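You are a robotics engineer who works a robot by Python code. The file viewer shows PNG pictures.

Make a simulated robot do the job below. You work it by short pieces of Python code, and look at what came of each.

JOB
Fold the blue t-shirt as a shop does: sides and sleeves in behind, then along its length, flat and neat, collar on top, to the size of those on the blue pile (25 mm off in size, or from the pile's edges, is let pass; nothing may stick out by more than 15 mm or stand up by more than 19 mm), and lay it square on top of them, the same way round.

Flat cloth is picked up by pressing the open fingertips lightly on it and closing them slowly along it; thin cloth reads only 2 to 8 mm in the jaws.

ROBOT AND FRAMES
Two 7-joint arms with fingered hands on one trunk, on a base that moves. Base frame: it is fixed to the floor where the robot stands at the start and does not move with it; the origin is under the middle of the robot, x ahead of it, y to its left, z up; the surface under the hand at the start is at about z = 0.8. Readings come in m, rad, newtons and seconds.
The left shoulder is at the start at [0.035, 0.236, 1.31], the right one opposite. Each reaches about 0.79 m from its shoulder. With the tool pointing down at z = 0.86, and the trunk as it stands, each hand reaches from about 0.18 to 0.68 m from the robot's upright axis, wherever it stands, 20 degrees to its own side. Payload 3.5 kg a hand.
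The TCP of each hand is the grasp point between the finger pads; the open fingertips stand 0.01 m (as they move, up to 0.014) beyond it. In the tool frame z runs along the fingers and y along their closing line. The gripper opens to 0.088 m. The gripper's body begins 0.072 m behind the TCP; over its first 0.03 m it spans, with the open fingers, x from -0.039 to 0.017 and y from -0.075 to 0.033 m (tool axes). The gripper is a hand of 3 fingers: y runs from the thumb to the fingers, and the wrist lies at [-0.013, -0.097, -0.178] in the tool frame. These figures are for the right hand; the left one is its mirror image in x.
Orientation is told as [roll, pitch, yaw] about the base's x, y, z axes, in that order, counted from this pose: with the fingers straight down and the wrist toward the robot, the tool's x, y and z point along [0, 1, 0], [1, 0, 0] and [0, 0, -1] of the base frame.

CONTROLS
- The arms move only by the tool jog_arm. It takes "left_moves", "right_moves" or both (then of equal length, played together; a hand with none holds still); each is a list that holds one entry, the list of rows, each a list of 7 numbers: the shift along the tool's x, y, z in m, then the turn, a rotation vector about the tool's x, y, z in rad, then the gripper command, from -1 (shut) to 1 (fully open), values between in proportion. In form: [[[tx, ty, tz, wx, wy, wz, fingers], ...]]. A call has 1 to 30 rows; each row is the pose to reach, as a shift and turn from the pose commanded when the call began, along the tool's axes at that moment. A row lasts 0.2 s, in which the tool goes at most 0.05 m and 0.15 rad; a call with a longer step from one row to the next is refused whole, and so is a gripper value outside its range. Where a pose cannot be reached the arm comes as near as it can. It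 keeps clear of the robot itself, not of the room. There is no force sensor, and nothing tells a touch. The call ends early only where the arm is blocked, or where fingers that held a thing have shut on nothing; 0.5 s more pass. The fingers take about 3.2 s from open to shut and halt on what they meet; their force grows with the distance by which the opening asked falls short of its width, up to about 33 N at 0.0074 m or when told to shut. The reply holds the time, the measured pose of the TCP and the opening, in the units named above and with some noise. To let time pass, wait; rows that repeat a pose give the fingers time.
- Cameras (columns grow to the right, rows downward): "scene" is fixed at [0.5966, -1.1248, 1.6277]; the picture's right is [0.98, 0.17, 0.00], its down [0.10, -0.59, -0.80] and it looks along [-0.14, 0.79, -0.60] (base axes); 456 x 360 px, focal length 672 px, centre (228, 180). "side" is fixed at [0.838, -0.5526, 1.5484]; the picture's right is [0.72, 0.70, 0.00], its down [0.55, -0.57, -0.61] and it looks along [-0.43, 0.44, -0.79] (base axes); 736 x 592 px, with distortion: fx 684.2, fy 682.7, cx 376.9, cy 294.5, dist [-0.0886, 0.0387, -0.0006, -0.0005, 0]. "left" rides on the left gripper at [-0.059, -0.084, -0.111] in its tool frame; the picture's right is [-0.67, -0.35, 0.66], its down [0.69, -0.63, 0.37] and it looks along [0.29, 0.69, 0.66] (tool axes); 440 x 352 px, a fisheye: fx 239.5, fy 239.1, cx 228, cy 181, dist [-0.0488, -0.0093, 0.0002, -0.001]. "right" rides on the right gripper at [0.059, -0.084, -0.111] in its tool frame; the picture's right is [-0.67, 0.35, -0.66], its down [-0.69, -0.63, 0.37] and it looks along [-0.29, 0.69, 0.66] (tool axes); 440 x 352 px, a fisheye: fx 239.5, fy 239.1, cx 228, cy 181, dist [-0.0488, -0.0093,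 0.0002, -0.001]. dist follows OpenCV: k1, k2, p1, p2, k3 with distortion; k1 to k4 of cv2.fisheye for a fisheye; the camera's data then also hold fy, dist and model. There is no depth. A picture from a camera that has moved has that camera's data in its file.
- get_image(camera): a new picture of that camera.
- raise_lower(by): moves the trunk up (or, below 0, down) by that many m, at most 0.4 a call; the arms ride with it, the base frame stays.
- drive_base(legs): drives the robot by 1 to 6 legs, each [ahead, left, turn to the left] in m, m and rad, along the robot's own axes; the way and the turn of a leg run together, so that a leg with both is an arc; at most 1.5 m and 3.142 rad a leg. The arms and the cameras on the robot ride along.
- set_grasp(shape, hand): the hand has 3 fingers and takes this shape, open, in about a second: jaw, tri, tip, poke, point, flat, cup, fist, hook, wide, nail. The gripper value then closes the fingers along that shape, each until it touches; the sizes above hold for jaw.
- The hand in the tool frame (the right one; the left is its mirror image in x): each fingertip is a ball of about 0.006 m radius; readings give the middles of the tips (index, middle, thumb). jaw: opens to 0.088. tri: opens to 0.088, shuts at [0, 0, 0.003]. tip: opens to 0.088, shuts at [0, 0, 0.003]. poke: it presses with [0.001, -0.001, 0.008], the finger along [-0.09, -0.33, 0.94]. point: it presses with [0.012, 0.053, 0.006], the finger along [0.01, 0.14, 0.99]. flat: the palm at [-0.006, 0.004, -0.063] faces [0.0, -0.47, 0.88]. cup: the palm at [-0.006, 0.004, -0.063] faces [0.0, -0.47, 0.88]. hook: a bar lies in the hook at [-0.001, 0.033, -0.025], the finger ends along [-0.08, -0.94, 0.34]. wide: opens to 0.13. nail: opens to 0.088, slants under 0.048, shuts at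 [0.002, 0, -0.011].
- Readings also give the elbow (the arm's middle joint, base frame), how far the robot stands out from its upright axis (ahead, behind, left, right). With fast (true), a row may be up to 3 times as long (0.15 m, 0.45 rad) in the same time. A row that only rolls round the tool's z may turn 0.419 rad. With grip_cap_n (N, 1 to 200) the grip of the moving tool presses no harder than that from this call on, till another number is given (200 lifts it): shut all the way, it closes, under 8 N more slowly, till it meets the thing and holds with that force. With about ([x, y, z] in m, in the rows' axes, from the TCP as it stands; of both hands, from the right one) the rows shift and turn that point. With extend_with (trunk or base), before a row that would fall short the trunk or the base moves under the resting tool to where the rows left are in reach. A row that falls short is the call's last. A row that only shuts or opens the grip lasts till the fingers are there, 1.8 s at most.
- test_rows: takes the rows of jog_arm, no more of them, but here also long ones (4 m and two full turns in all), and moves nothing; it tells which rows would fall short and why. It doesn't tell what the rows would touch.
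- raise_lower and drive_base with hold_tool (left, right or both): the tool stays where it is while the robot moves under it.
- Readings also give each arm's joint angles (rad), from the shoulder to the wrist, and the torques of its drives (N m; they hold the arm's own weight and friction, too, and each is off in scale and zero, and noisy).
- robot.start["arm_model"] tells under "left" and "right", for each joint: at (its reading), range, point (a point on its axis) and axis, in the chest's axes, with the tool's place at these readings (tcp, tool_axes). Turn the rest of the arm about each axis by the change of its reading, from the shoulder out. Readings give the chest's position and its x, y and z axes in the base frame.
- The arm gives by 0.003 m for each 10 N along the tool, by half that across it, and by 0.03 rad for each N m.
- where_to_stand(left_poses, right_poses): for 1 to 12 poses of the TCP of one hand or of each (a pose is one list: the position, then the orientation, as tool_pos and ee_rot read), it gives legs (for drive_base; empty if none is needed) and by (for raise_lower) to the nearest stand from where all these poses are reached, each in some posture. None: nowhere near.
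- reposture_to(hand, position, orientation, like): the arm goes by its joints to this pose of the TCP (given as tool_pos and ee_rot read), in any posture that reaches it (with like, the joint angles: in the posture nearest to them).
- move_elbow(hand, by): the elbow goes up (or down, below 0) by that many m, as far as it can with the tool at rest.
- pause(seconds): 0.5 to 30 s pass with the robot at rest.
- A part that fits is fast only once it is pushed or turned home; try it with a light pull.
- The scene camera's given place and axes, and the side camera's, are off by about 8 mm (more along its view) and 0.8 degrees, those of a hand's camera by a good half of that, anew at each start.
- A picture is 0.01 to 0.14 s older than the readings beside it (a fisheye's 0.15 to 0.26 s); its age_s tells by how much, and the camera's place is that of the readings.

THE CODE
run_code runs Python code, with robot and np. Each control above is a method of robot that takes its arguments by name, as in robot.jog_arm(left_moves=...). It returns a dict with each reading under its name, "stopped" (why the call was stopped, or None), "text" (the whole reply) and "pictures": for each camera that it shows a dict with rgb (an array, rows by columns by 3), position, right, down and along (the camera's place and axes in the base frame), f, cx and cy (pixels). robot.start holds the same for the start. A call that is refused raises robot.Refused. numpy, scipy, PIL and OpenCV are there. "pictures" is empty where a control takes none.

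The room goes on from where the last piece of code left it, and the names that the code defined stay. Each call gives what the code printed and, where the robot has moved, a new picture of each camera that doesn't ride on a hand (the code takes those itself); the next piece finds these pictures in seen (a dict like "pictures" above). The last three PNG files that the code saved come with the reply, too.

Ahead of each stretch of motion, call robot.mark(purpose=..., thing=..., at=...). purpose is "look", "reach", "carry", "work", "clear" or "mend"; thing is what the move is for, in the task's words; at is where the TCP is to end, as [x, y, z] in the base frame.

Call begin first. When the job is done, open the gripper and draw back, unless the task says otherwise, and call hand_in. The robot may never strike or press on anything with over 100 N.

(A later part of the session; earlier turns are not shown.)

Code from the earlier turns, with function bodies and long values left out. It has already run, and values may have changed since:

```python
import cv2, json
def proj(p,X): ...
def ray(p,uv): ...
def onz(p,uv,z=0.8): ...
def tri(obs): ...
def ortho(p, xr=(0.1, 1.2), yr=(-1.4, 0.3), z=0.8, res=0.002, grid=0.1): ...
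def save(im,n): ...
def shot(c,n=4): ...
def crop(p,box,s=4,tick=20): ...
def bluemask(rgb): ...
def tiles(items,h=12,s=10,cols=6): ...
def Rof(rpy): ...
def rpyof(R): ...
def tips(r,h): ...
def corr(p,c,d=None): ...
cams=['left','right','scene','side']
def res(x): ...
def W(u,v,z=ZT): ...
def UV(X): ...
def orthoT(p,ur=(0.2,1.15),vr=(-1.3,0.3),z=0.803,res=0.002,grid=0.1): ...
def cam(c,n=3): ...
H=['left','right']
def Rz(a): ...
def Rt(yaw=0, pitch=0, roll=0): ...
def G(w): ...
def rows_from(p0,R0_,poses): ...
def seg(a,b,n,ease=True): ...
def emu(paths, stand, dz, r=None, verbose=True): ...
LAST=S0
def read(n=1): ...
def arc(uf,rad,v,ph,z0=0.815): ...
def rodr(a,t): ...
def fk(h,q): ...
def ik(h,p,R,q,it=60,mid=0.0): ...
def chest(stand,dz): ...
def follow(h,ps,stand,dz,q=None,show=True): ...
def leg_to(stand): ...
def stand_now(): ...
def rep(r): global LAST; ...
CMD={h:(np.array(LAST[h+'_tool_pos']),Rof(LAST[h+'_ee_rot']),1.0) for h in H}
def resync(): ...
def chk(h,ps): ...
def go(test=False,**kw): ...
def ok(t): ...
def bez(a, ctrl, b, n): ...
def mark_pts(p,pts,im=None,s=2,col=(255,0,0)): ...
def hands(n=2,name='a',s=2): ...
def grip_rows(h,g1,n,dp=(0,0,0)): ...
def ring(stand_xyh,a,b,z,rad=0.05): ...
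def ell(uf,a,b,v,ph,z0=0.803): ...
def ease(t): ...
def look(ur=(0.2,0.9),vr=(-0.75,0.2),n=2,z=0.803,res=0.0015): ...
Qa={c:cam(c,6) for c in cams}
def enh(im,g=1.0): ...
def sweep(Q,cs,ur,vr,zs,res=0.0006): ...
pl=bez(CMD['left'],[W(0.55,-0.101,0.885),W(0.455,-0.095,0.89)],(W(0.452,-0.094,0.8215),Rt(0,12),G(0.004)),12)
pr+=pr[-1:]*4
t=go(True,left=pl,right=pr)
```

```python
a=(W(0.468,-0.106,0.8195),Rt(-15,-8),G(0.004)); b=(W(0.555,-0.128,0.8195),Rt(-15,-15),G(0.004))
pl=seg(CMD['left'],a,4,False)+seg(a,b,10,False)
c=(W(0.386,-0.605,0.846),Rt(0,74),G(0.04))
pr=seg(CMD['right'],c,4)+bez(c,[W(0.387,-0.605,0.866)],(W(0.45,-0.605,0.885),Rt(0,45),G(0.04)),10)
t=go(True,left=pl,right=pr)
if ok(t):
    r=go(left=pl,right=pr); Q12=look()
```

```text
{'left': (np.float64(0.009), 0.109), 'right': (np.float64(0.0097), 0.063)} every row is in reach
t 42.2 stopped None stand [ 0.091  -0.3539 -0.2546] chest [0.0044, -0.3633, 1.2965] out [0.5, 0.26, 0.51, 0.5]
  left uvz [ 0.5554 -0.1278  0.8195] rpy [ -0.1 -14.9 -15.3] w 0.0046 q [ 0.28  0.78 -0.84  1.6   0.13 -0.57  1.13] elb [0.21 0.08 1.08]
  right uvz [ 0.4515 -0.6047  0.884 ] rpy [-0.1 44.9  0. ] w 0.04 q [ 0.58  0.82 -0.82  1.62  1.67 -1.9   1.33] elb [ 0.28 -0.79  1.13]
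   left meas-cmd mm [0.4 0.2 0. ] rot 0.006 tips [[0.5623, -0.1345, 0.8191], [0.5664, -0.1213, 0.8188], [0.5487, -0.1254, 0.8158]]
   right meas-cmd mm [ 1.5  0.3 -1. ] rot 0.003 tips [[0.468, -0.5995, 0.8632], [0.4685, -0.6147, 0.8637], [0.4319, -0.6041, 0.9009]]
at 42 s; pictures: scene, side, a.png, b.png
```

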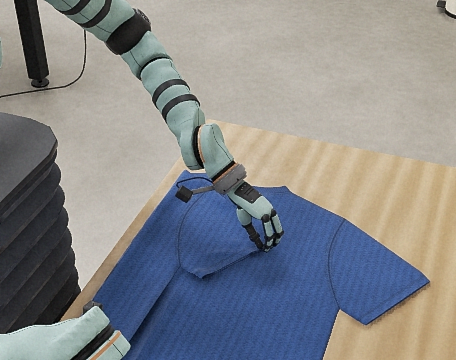

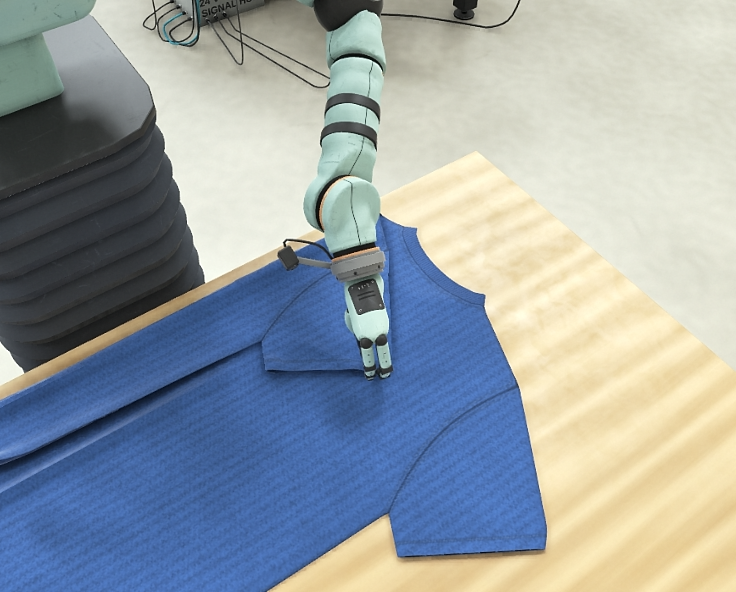

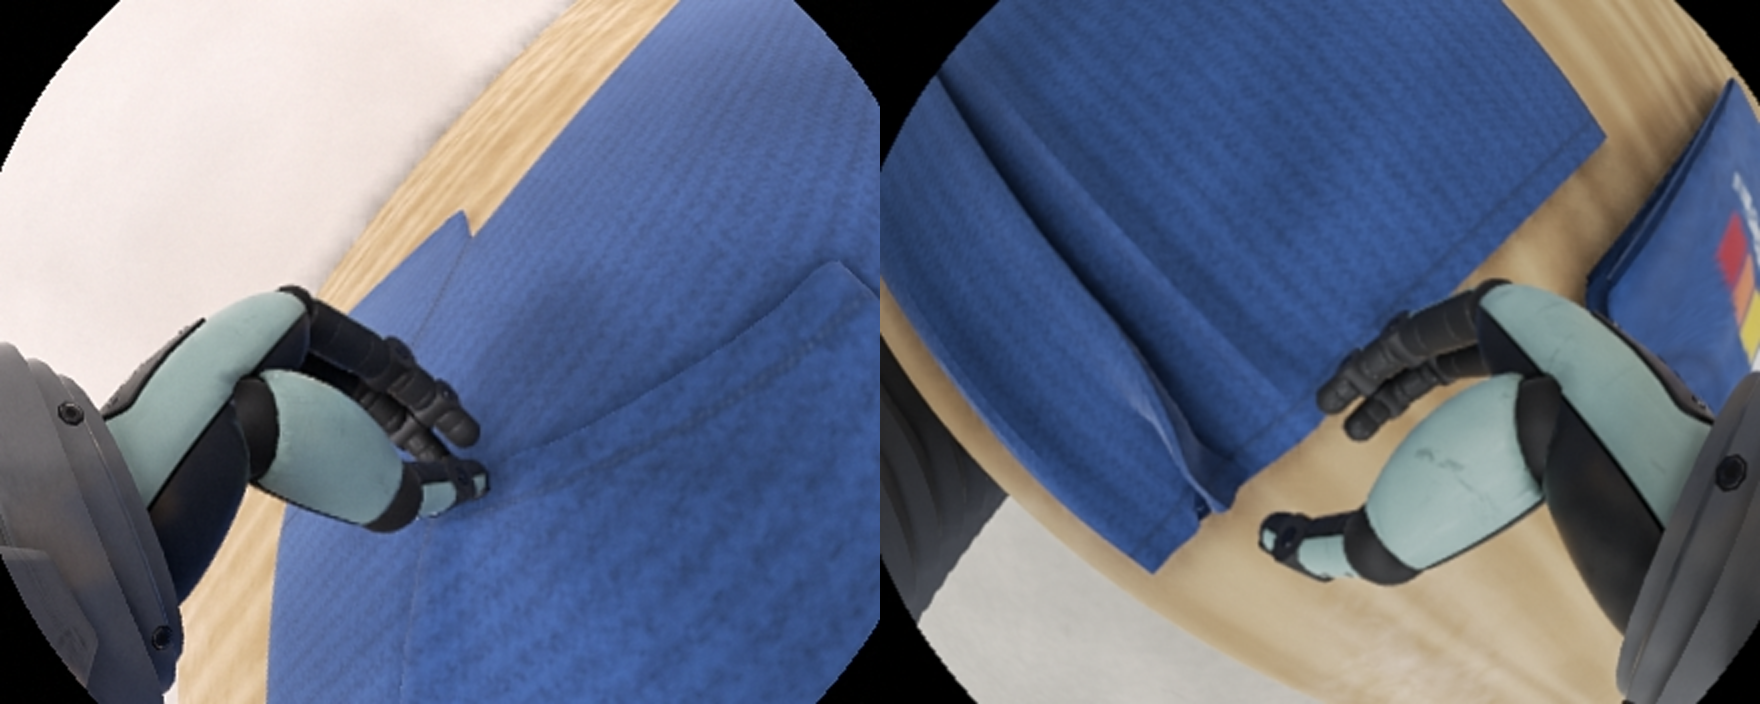

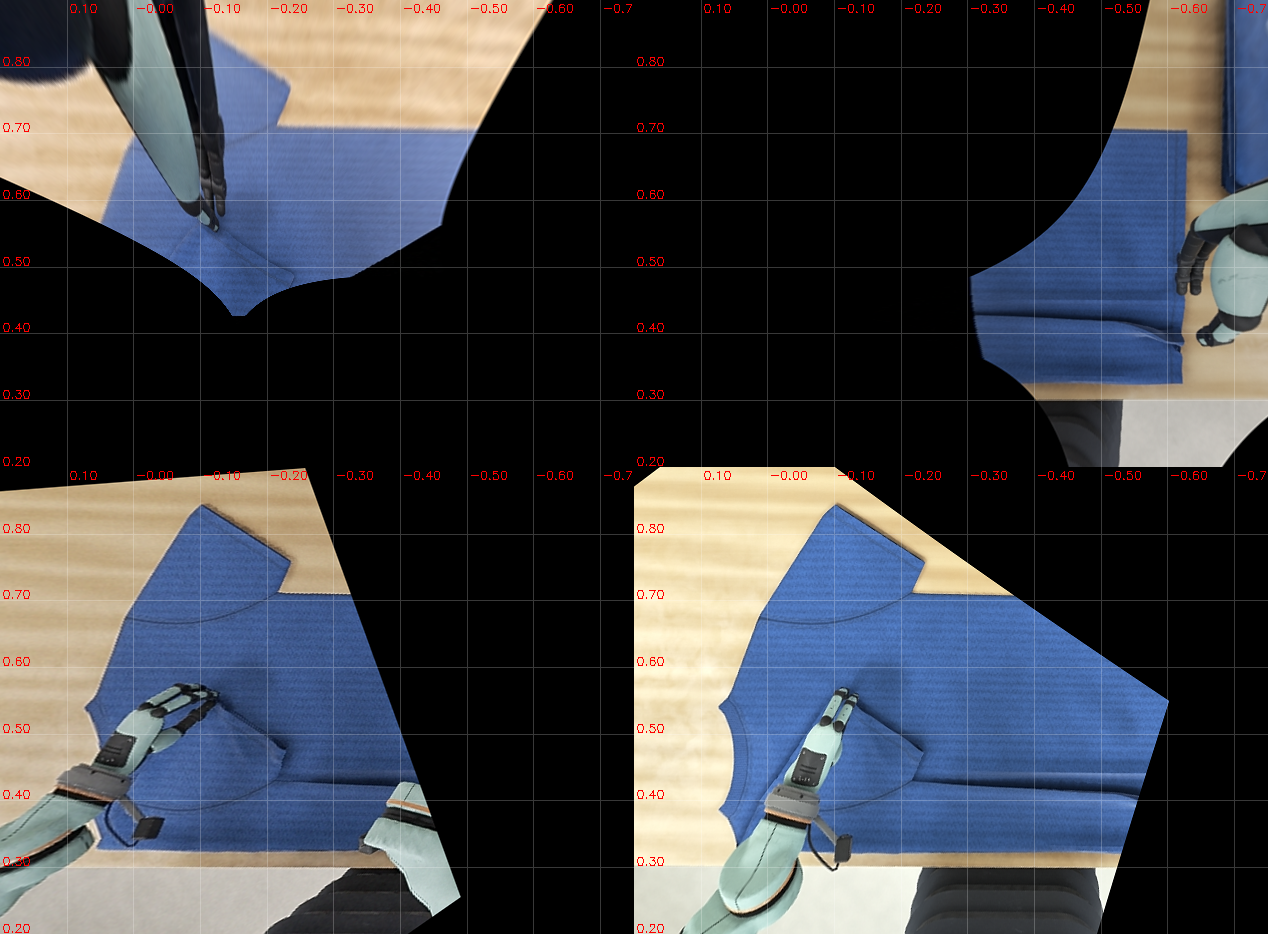

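```python
p=cam('right',6)
save(np.hstack([enh(crop(p,(60,130,230,300),5)),cv2.resize(enh(orthoT(p,(0.3,0.5),(-0.66,-0.46),0.808,0.0004,0.02)),(850,850))]),'a')
```

```text
at 42 s; pictures: a.png
```

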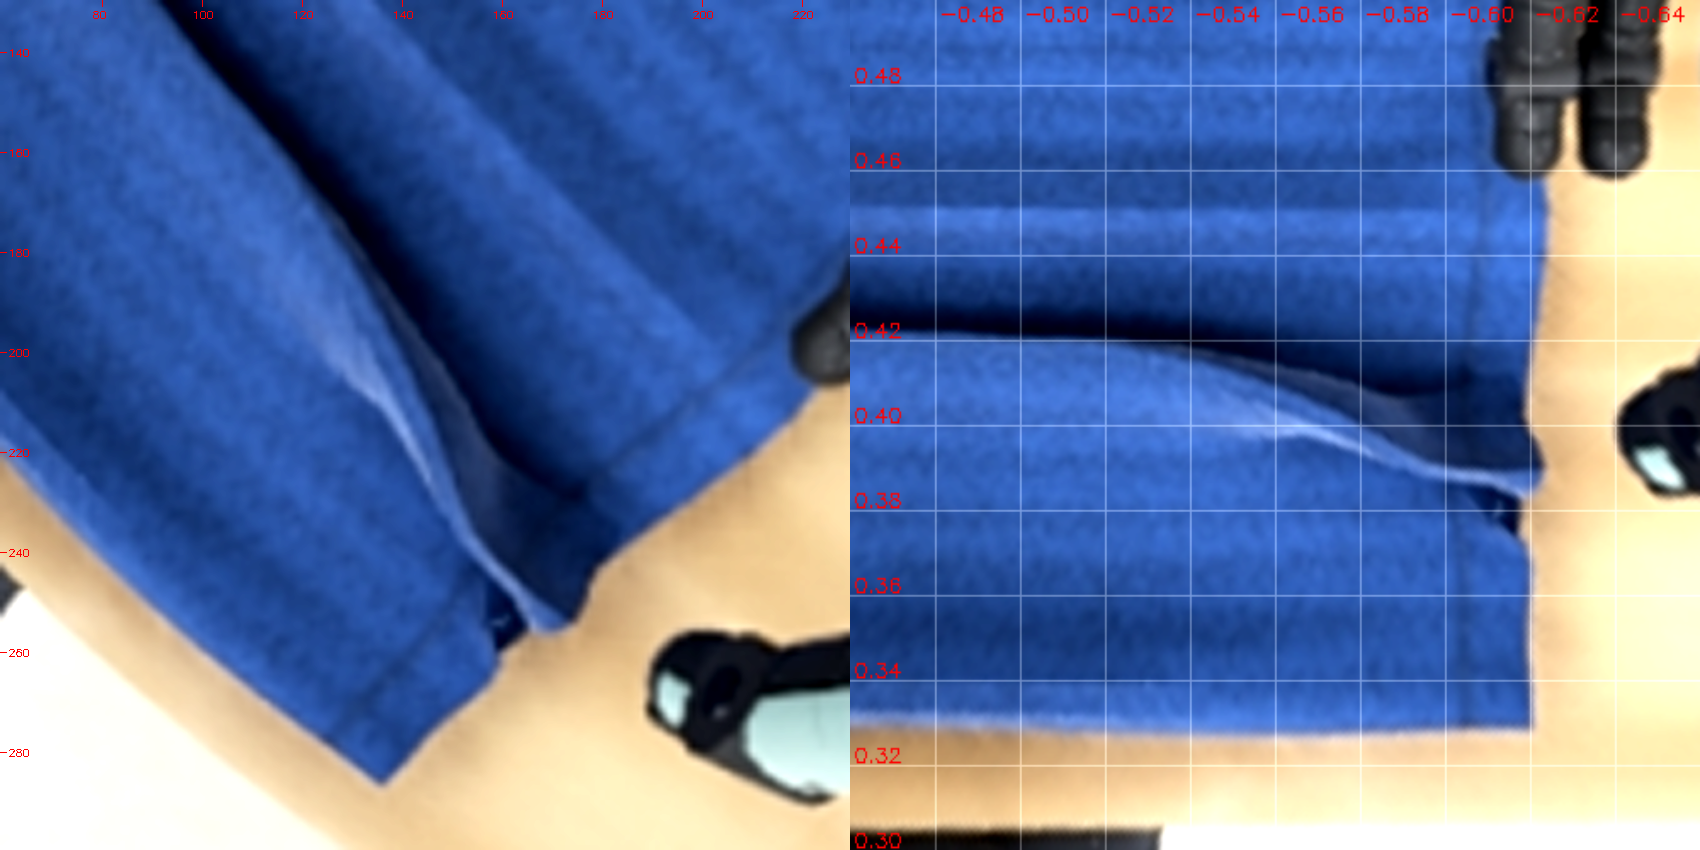

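```python
sn=stand_now()
for dz in (-0.15,-0.2,-0.25):
    for ug in (0.795,0.805,0.815):
        Lp=[(W(ug,-0.104,0.85),Rt(),0),(W(ug,-0.104,0.809),Rt(),0),(W(0.6,-0.104,1.0),Rt(0,-15),0),(W(0.42,-0.104,0.85),Rt(0,-25),0),(W(0.34,-0.104,0.835),Rt(0,10),0)]
        emu({'left':Lp},sn,dz)
a=(W(0.358,-0.606,0.8205),Rt(0,-5),G(0.004)); b=(W(0.422,-0.606,0.8205),Rt(0,-12),G(0.004))
pr=bez(CMD['right'],[W(0.40,-0.606,0.885),W(0.35,-0.606,0.865)],a,10)+seg(a,b,7,False)
pl=bez(CMD['left'],[W(0.565,-0.128,0.88)],(W(0.66,-0.11,0.96),Rt(),G(0.028)),17)
robot.mark(purpose='mend',thing='blue t-shirt: brush down the curled hem corner',at=W(0.422,-0.606,0.8205).tolist())
t=go(True,left=pl,right=pr)
if ok(t):
    r=go(left=pl,right=pr); Q13=look()
```

```text
(np.float64(0.0909527373534009), np.float64(-0.353894856656498), np.float64(-0.25457582339555673)) -0.15 left hand would fall short: row 2, 5 (row 2: the arm is stretched; short by 0.008 m and 0.0 rad; the last pose is in reach with the trunk moved by 0.05 m; with extend_with the robot looks for a place from which the rows are in reach)
(np.float64(0.0909527373534009), np.float64(-0.353894856656498), np.float64(-0.25457582339555673)) -0.15 left hand would fall short: row 2, 5 (row 2: the arm is stretched; short by 0.041 m and 0.0 rad; the last pose is in reach with the trunk moved by 0.05 m; with extend_with the robot looks for a place from which the rows are in reach)
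(np.float64(0.0909527373534009), np.float64(-0.353894856656498), np.float64(-0.25457582339555673)) -0.15 left hand would fall short: row 1, 2, 5 (row 1: the arm is stretched; short by 0.015 m and 0.017 rad; the last pose is in reach with the trunk moved by 0.05 m; with extend_with the robot looks for a place from which the rows are in reach)
(np.float64(0.0909527373534009), np.float64(-0.353894856656498), np.float64(-0.25457582339555673)) -0.2 left hand would fall short: row 4, 5 (row 4: joint 4 at its end (1 is at the shoulder); short by 0.113 m and 0.087 rad; the last pose is in reach with the trunk moved by -0.3 m; with extend_with the robot looks for a place from which the rows are in reach)
(np.float64(0.0909527373534009), np.float64(-0.353894856656498), np.float64(-0.25457582339555673)) -0.2 left hand would fall short: row 4, 5 (row 4: joint 4 at its end (1 is at the shoulder); short by 0.113 m and 0.087 rad; the last pose is in reach with the trunk moved by -0.3 m; with extend_with the robot looks for a place from which the rows are in reach)
(np.float64(0.0909527373534009), np.float64(-0.353894856656498), np.float64(-0.25457582339555673)) -0.2 left hand would fall short: row 1, 2, 4, 5 (row 1: the arm is stretched; short by 0.003 m and 0.0 rad; the last pose is in reach with the trunk moved by -0.3 m; with extend_with the robot looks for a place from which the rows are in reach)
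(np.float64(0.0909527373534009), np.float64(-0.353894856656498), np.float64(-0.25457582339555673)) -0.25 left hand would fall short: row 4, 5 (row 4: joint 4 at its end (1 is at the shoulder); short by 0.116 m and 0.087 rad; the last pose is in reach with the trunk moved by -0.25 m; with extend_with the robot looks for a place from which the rows are in reach)
(np.float64(0.0909527373534009), np.float64(-0.353894856656498), np.float64(-0.25457582339555673)) -0.25 left hand would fall short: row 4, 5 (row 4: joint 4 at its end (1 is at the shoulder); short by 0.116 m and 0.087 rad; the last pose is in reach with the trunk moved by -0.25 m; with extend_with the robot looks for a place from which the rows are in reach)
(np.float64(0.0909527373534009), np.float64(-0.353894856656498), np.float64(-0.25457582339555673)) -0.25 left hand would fall short: row 4, 5 (row 4: joint 4 at its end (1 is at the shoulder); short by 0.116 m and 0.087 rad; the last pose is in reach with the trunk moved by -0.25 m; with extend_with the robot looks for a place from which the rows are in reach)
{'left': (np.float64(0.0132), 0.027), 'right': (np.float64(0.016), 0.108)} every row is in reach
t 46.0 stopped None stand [ 0.091  -0.3539 -0.2546] chest [0.0041, -0.3634, 1.2965] out [0.62, 0.26, 0.5, 0.52]
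  left uvz [ 0.6602 -0.1106  0.9598] rpy [0.1 0.1 0.1] w 0.0284 q [ 0.77  0.83 -0.83  1.51  0.98 -1.24  1.16] elb [0.32 0.06 1.16]
  right uvz [ 0.4235 -0.6059  0.8201] rpy [  0.1 -12.    0. ] w 0.0046 q [-0.1   0.82 -0.76  1.98 -0.1  -0.96  1.5 ] elb [ 0.09 -0.8   1.08]
   left meas-cmd mm [ 0.2 -0.6 -0.2] rot 0.004 tips [[0.6797, -0.1151, 0.9564], [0.68, -0.1014, 0.9571], [0.6395, -0.1097, 0.9578]]
   right meas-cmd mm [ 1.5  0.1 -0.4] rot 0.002 tips [[0.4324, -0.6008, 0.8186], [0.4316, -0.6164, 0.8186], [0.4163, -0.6065, 0.8164]]
at 46 s; pictures: scene, side, a.png, b.png
```

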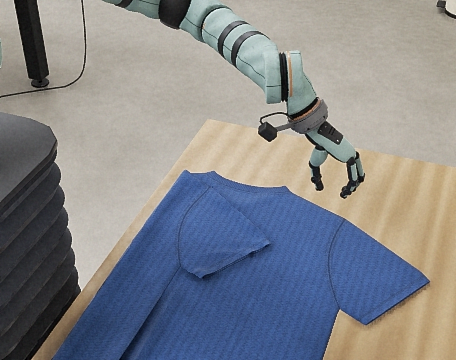

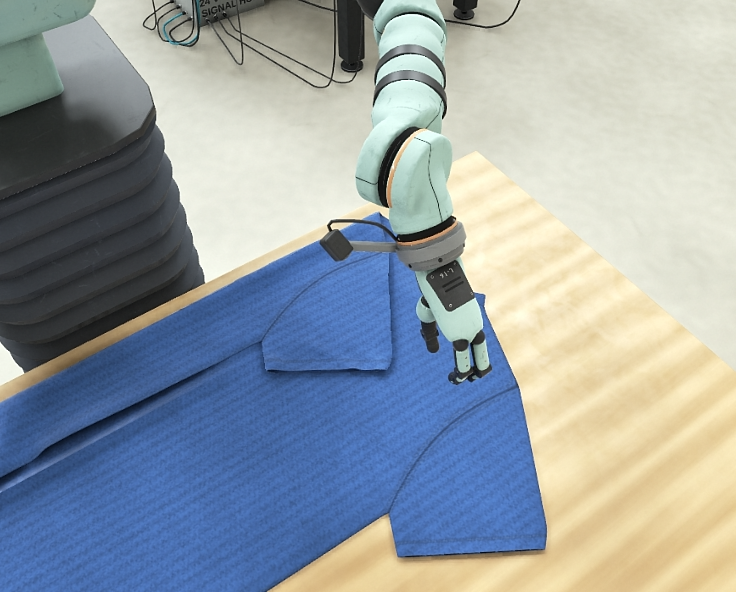

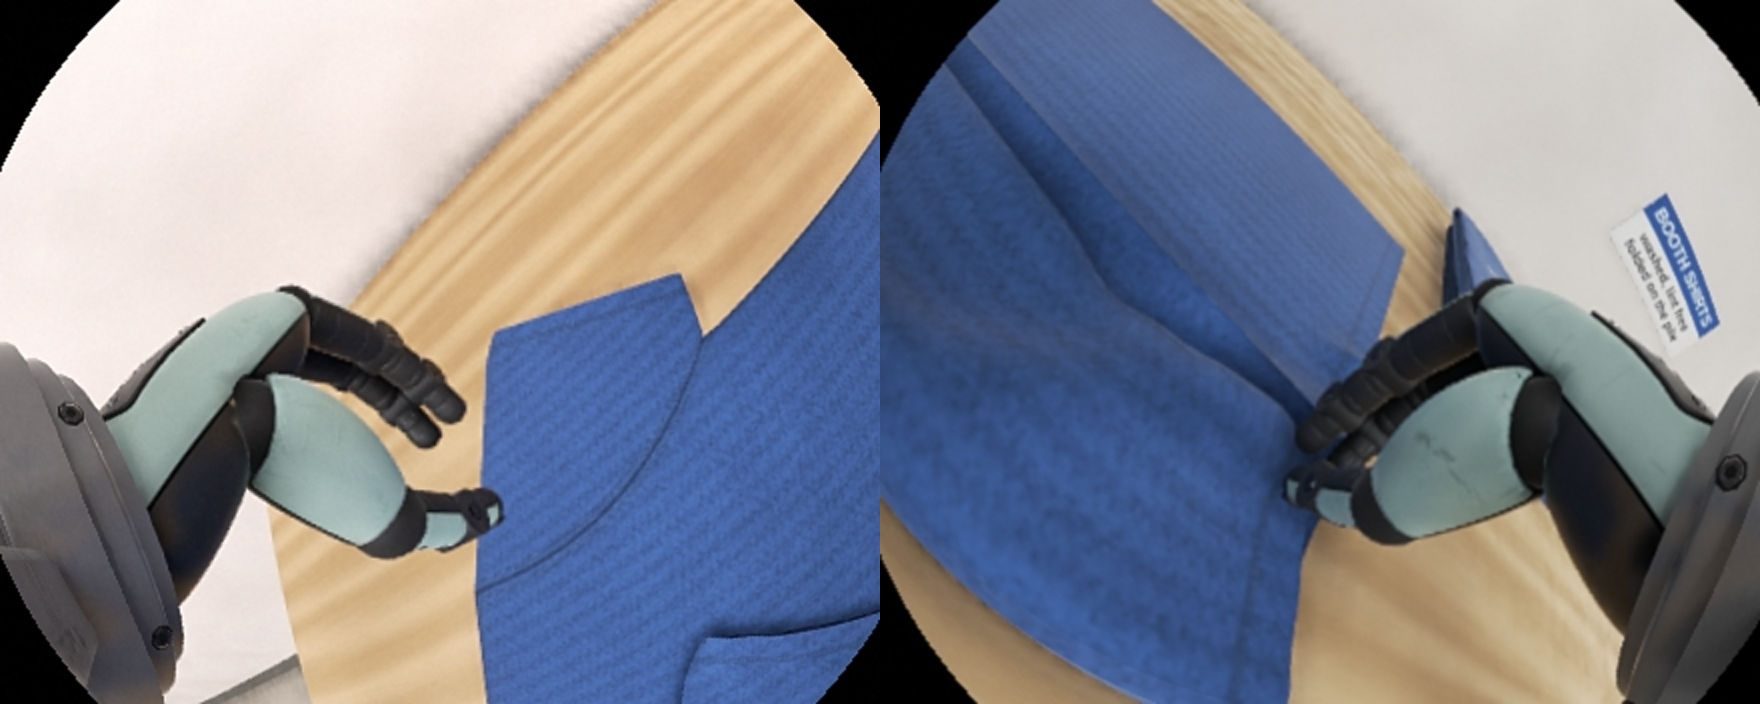

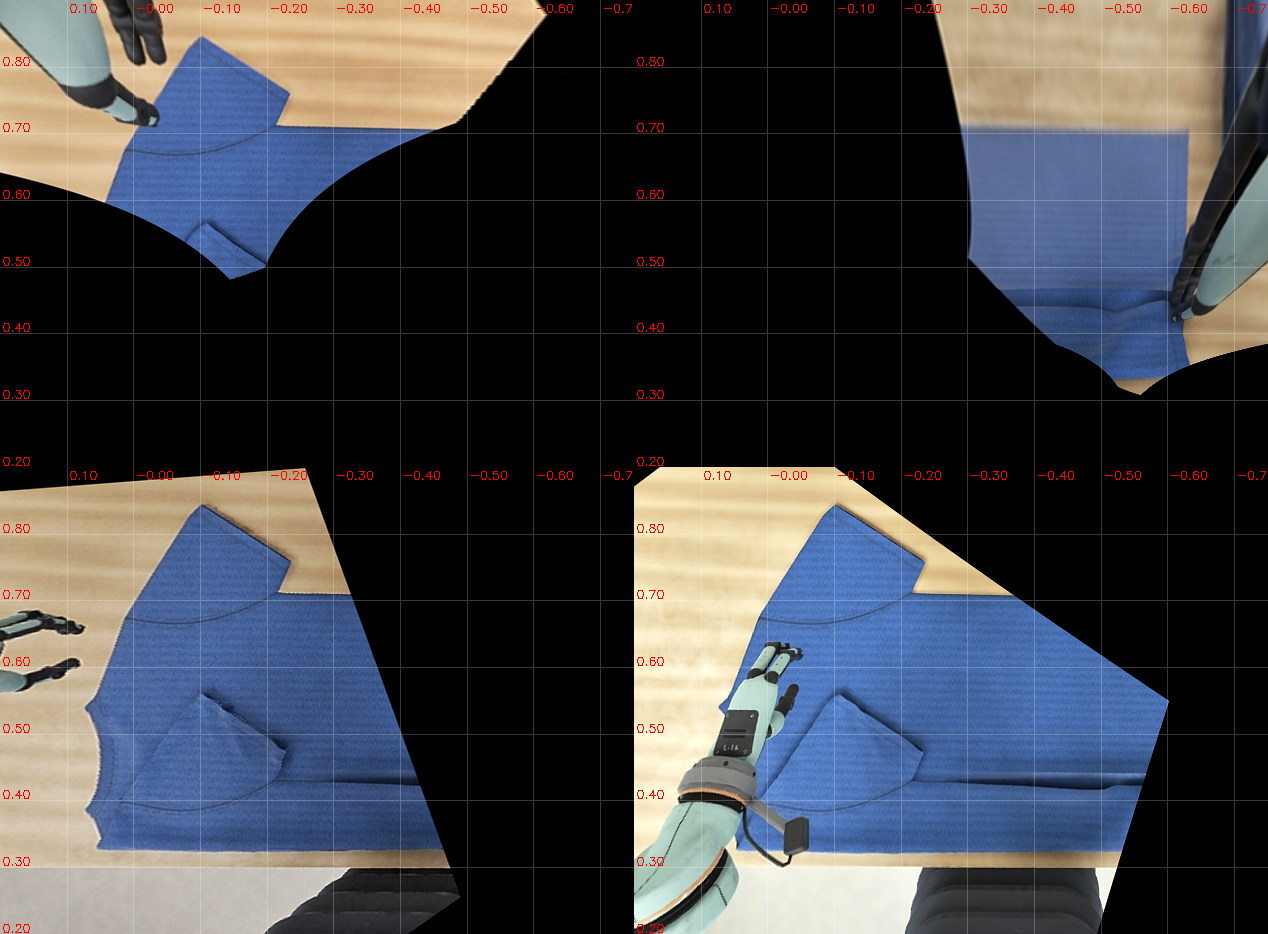

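```python
robot.mark(purpose='reach',thing='blue t-shirt, far sleeve and far hem corner',at=W(0.812,-0.106,0.81).tolist())
pl=seg(CMD['left'],(W(0.806,-0.106,1.10),Rt(),G(0.03)),13)
pr=bez(CMD['right'],[W(0.425,-0.606,0.92)],(W(0.675,-0.607,1.10),Rt(),G(0.03)),13)
t=go(True,left=pl,right=pr)
if ok(t):
    r=go(left=pl,right=pr)
    Q14=look(ur=(0.25,1.0),vr=(-1.0,0.15),res=0.0018)
    for h,w in (('left',(W(0.812,-0.106,0.809),Rt(),0)),('right',(W(0.68,-0.607,0.809),Rt(),0))): follow(h,[w],stand_now(),-0.25)
```

```text
{'left': (np.float64(0.0194), 0.0), 'right': (np.float64(0.0371), 0.02)} every row is in reach
t 50.0 stopped None stand [ 0.091  -0.3539 -0.2546] chest [0.0059, -0.3637, 1.297] out [0.76, 0.26, 0.38, 0.49]
  left uvz [ 0.8062 -0.1056  1.0998] rpy [0.1 0.1 0.1] w 0.0302 q [ 1.31  0.55 -0.75  0.61  1.26 -1.22  0.61] elb [ 0.42 -0.05  1.27]
  right uvz [ 0.6761 -0.6066  1.0992] rpy [ 0.  -0.2  0.1] w 0.0302 q [ 0.89  0.82 -0.56  1.59  1.26 -1.65  1.14] elb [ 0.34 -0.77  1.2 ]
   left meas-cmd mm [ 0.2  0.4 -0.2] rot 0.004 tips [[0.8267, -0.1106, 1.0973], [0.8273, -0.097, 1.0956], [0.7853, -0.1048, 1.0972]]
   right meas-cmd mm [ 1.1  0.4 -0.8] rot 0.004 tips [[0.6968, -0.602, 1.0962], [0.6973, -0.6162, 1.0963], [0.6542, -0.6061, 1.0972]]
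left (np.float64(0.0909527373534009), np.float64(-0.353894856656498), np.float64(-0.25457582339555673)) -0.25 err mm [5] elbow zmin 1.02 q [ 1.39  0.38 -0.79  0.19  1.31 -0.98  0.32]
right (np.float64(0.0909527373534009), np.float64(-0.353894856656498), np.float64(-0.25457582339555673)) -0.25 err mm [0] elbow zmin 0.93 q [ 0.85  0.77 -0.59  1.5   1.16 -1.53  1.07]
at 50 s; pictures: scene, side, a.png, b.png
```

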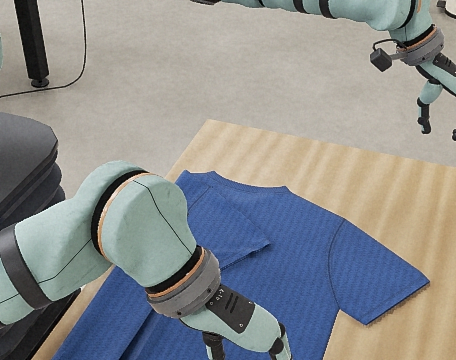

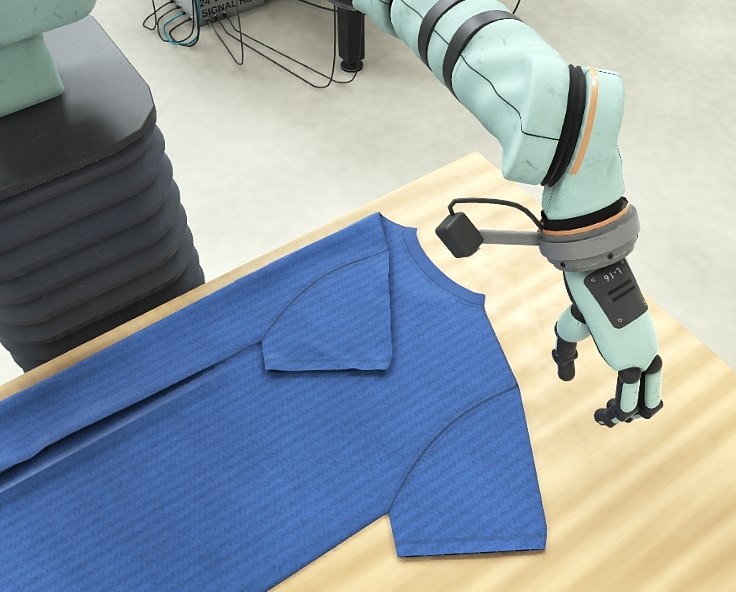

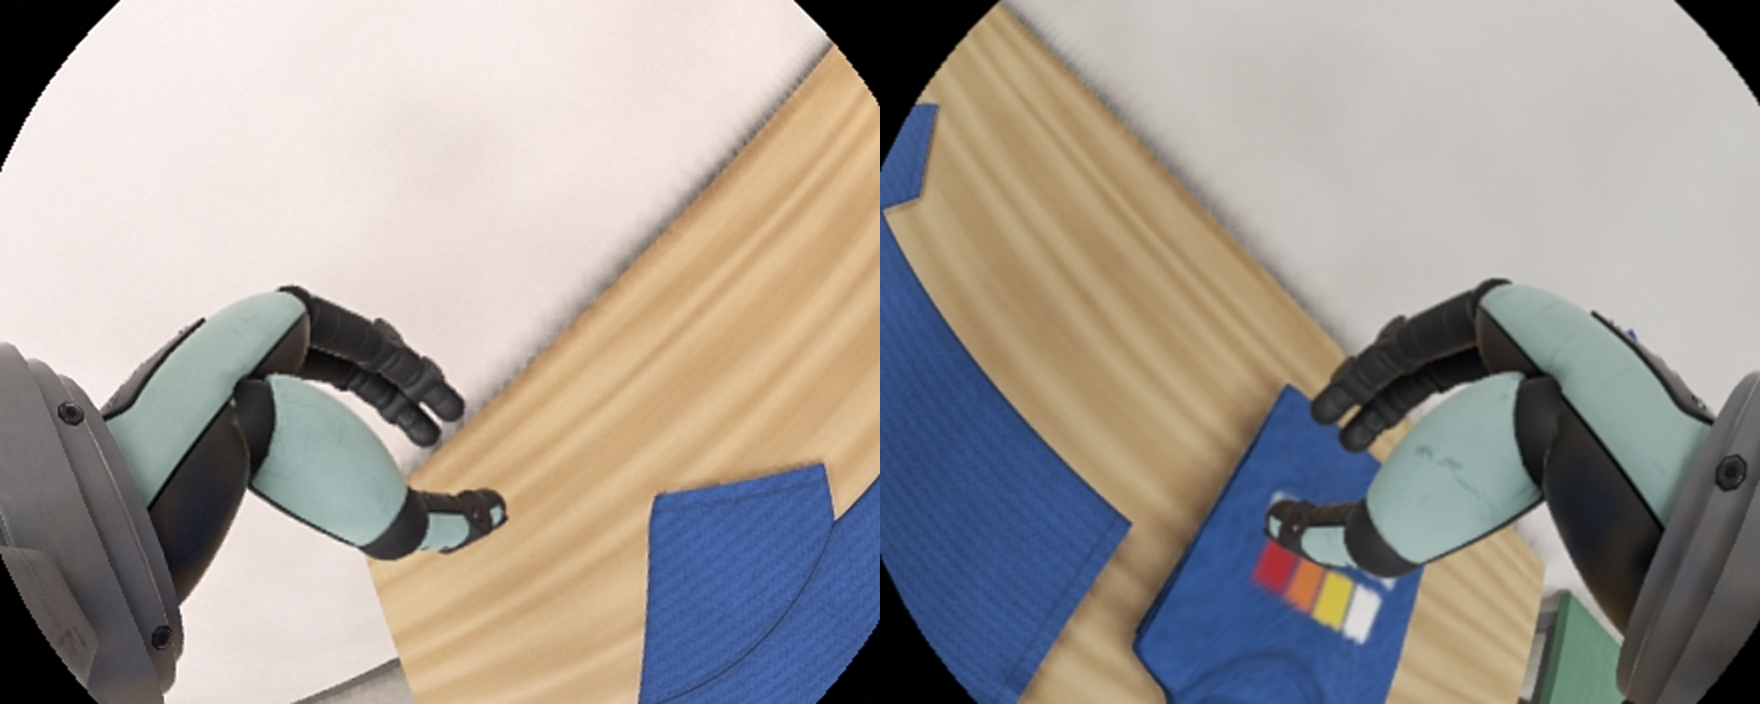

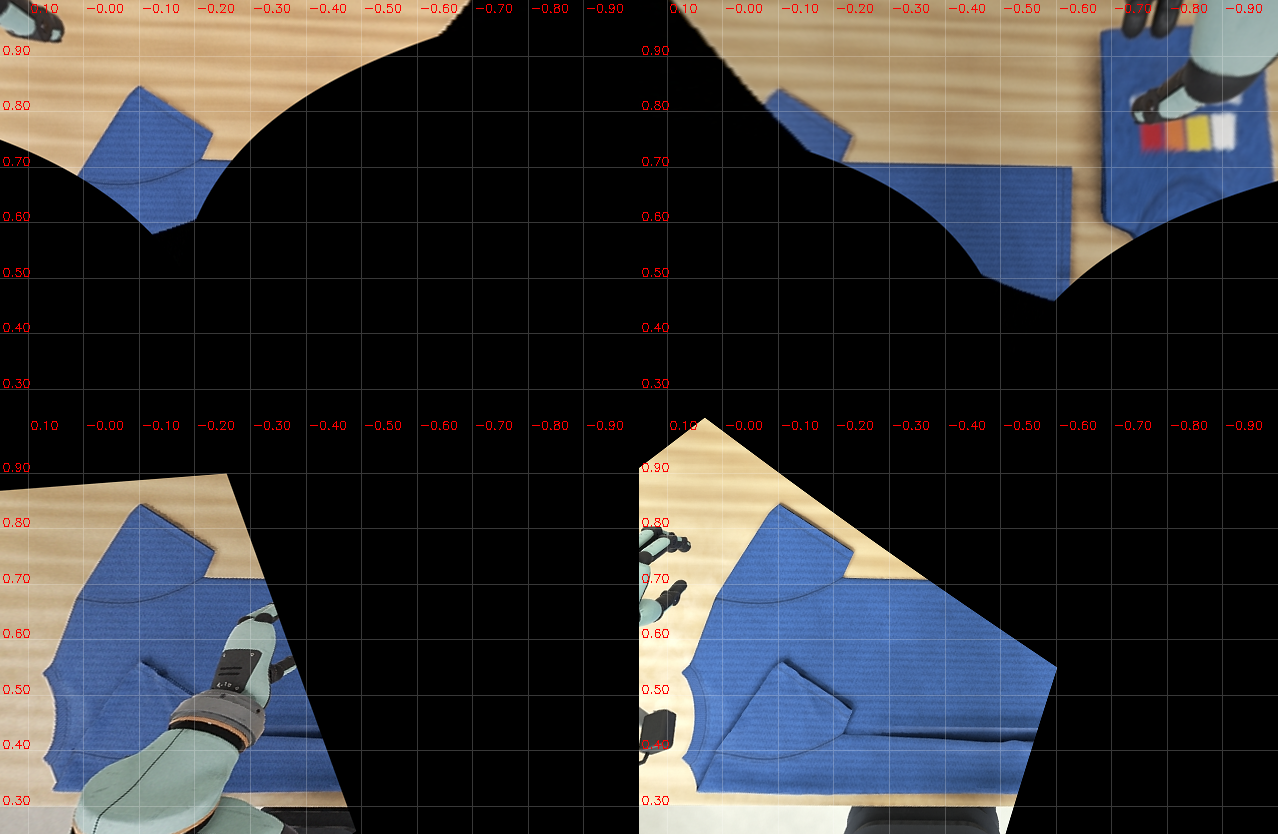

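```python
r=rep(robot.raise_lower(by=-0.265)); print(r['chest axes']); resync()
Q15=look(ur=(0.55,0.95),vr=(-0.75,0.0),res=0.0012)
```

```text
t 53.9 stopped None stand [ 0.0909 -0.3539 -0.2546] chest [0.0927, -0.3806, 1.0164] out [0.76, 0.26, 0.46, 0.55]
  left uvz [ 0.8043 -0.1061  0.8374] rpy [0.2 0.  0.1] w 0.0302 q [ 1.24  0.78 -0.38  1.4   1.23 -1.75  1.03] elb [0.46 0.02 0.91]
  right uvz [ 0.6745 -0.6063  0.8365] rpy [-0.2 -0.3  0. ] w 0.0302 q [ 1.09  1.19 -0.56  2.03  1.44 -1.73  1.46] elb [ 0.39 -0.83  0.95]
[[0.9313, -0.1803, -0.3165], [0.1901, 0.9818, 0.0003], [0.3106, -0.0604, 0.9486]]
at 54 s; pictures: scene, side, a.png, b.png
```

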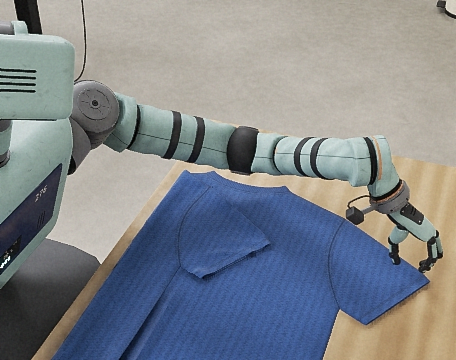

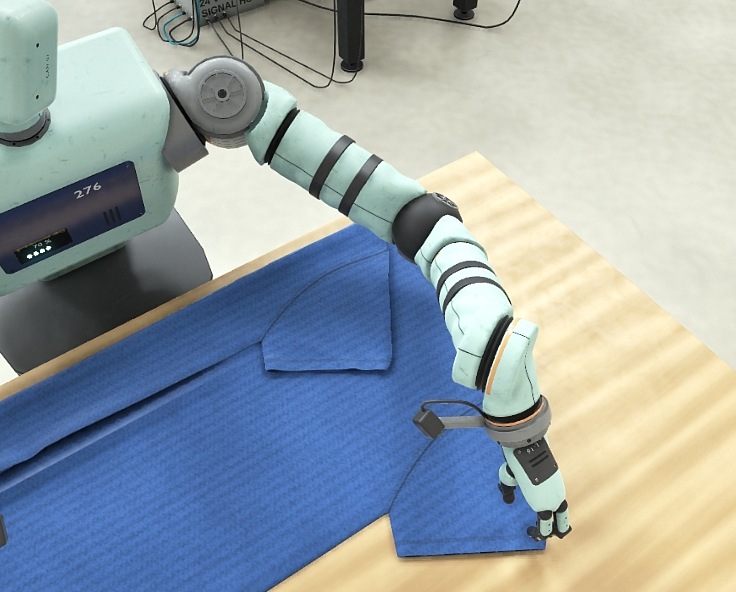

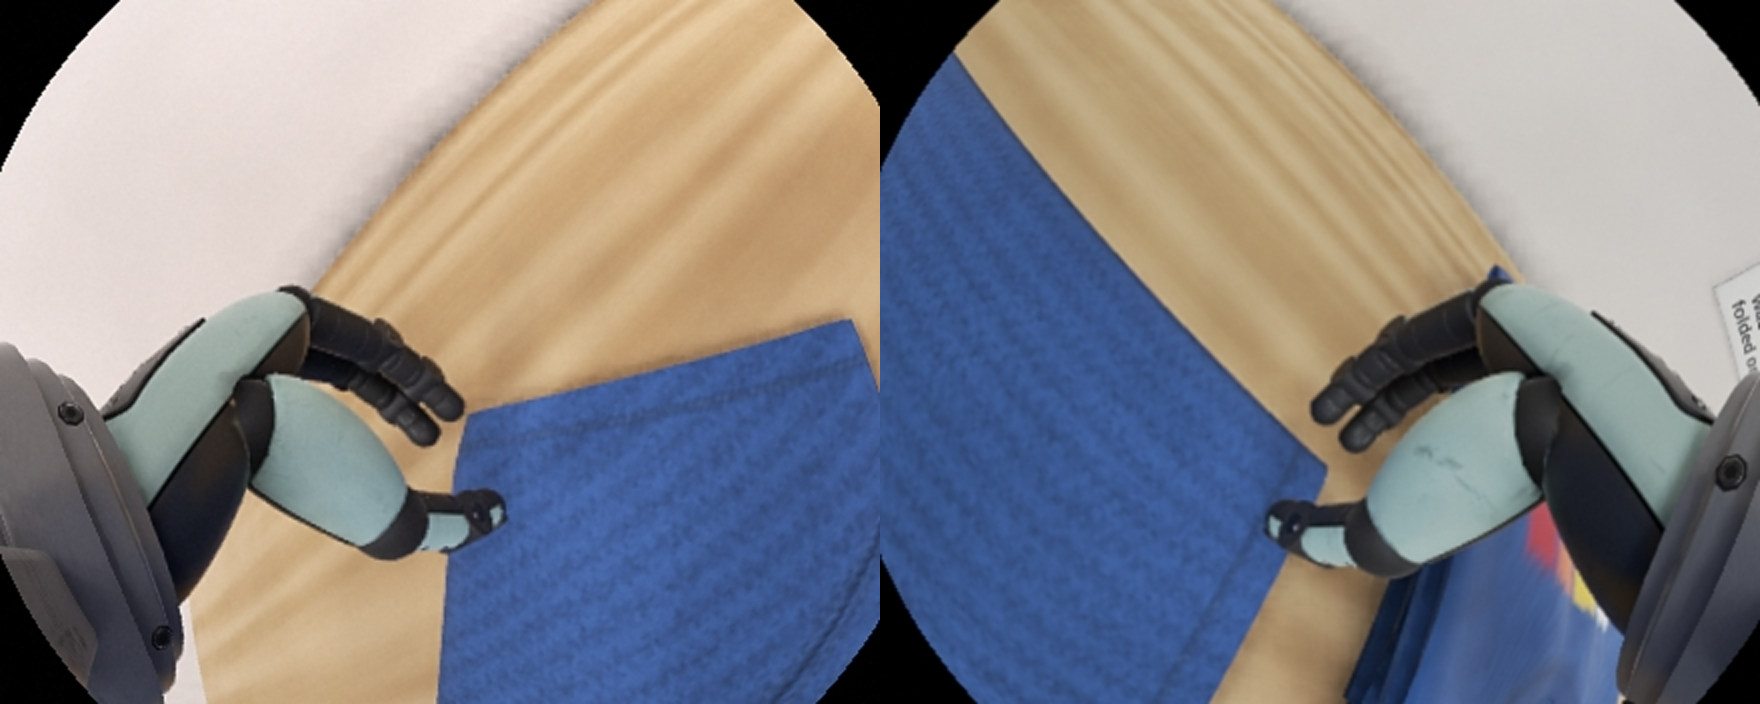

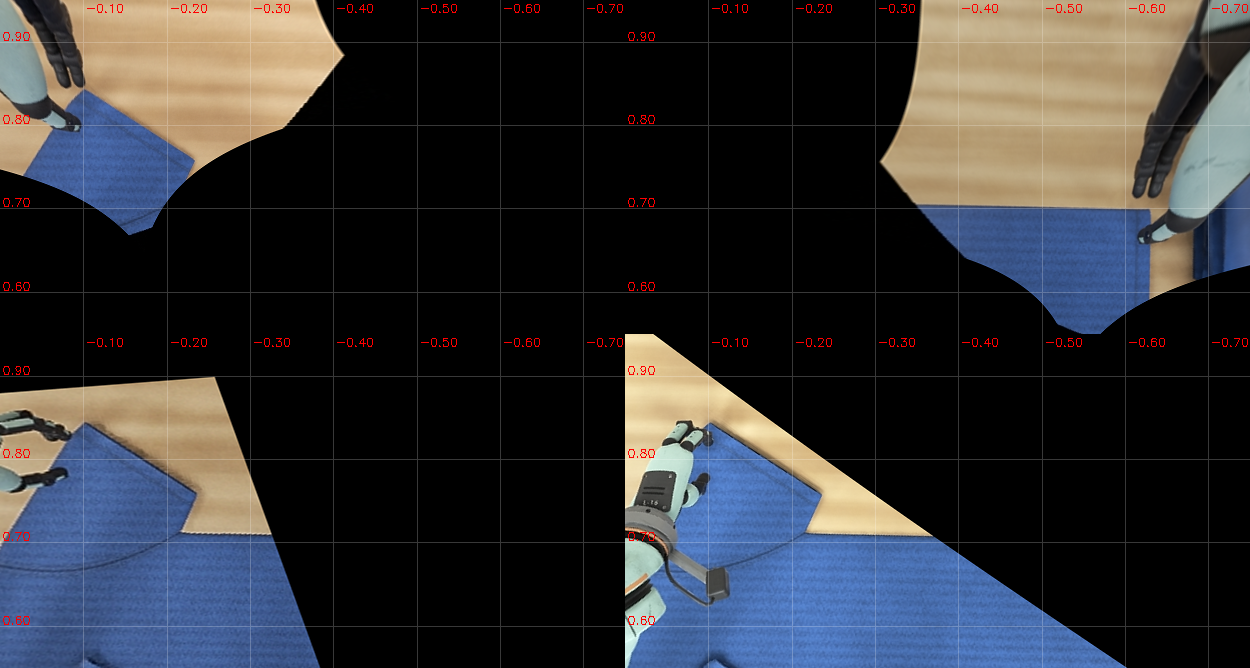

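```python
pl=seg(CMD['left'],(W(0.812,-0.106,0.8095),Rt(),G(0.03)),5)
pr=seg(CMD['right'],(W(0.673,-0.610,0.8095),Rt(),G(0.03)),5)
r=go(left=pl,right=pr)
if all(0.0008<r[h+'_tool_pos'][2]-0.8095<0.004 for h in H):
    pl=grip_rows('left',-1,8,(-0.016,0,0)); pr=grip_rows('right',-1,8)
    r=go(left=pl+pl[-1:],right=pr+pr[-1:])
Q16=look()
```

```text
t 55.3 stopped None stand [ 0.091  -0.3539 -0.2546] chest [0.0913, -0.3803, 1.0168] out [0.77, 0.26, 0.45, 0.55]
  left uvz [ 0.8118 -0.1055  0.8113] rpy [-0.2 -0.2  0.1] w 0.0307 q [ 1.21  0.75 -0.39  1.35  1.17 -1.65  0.97] elb [0.46 0.02 0.9 ]
  right uvz [ 0.673  -0.6096  0.8109] rpy [0.2 0.3 0. ] w 0.0307 q [ 1.03  1.18 -0.57  2.01  1.38 -1.67  1.43] elb [ 0.39 -0.83  0.94]
   left meas-cmd mm [-0.2  0.5  1.8] rot 0.006 tips [[0.8313, -0.1108, 0.8085], [0.8316, -0.0966, 0.8085], [0.7894, -0.105, 0.8085]]
   right meas-cmd mm [0.  0.4 1.4] rot 0.006 tips [[0.6937, -0.6051, 0.8077], [0.6932, -0.6196, 0.8079], [0.6514, -0.6096, 0.8094]]
t 57.6 stopped None stand [ 0.091  -0.3539 -0.2546] chest [0.0914, -0.3804, 1.0166] out [0.74, 0.26, 0.46, 0.55]
  left uvz [ 0.7957 -0.1058  0.8115] rpy [-0.3 -0.3  0.1] w 0.0 q [ 1.17  0.78 -0.38  1.44  1.19 -1.69  1.02] elb [0.45 0.03 0.89]
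  right uvz [ 0.673  -0.6097  0.8105] rpy [0.2 0.2 0.1] w 0.0023 q [ 1.03  1.18 -0.57  2.01  1.38 -1.67  1.43] elb [ 0.39 -0.83  0.94]
   left meas-cmd mm [-0.3  0.2  2. ] rot 0.008 tips [[0.8003, -0.1121, 0.8084], [0.798, -0.0965, 0.8082], [0.7943, -0.1049, 0.8092]]
   right meas-cmd mm [0.  0.3 1. ] rot 0.006 tips [[0.6802, -0.6047, 0.809], [0.6799, -0.6223, 0.8079], [0.6746, -0.6126, 0.8127]]
at 62 s; pictures: scene, side, a.png, b.png
```

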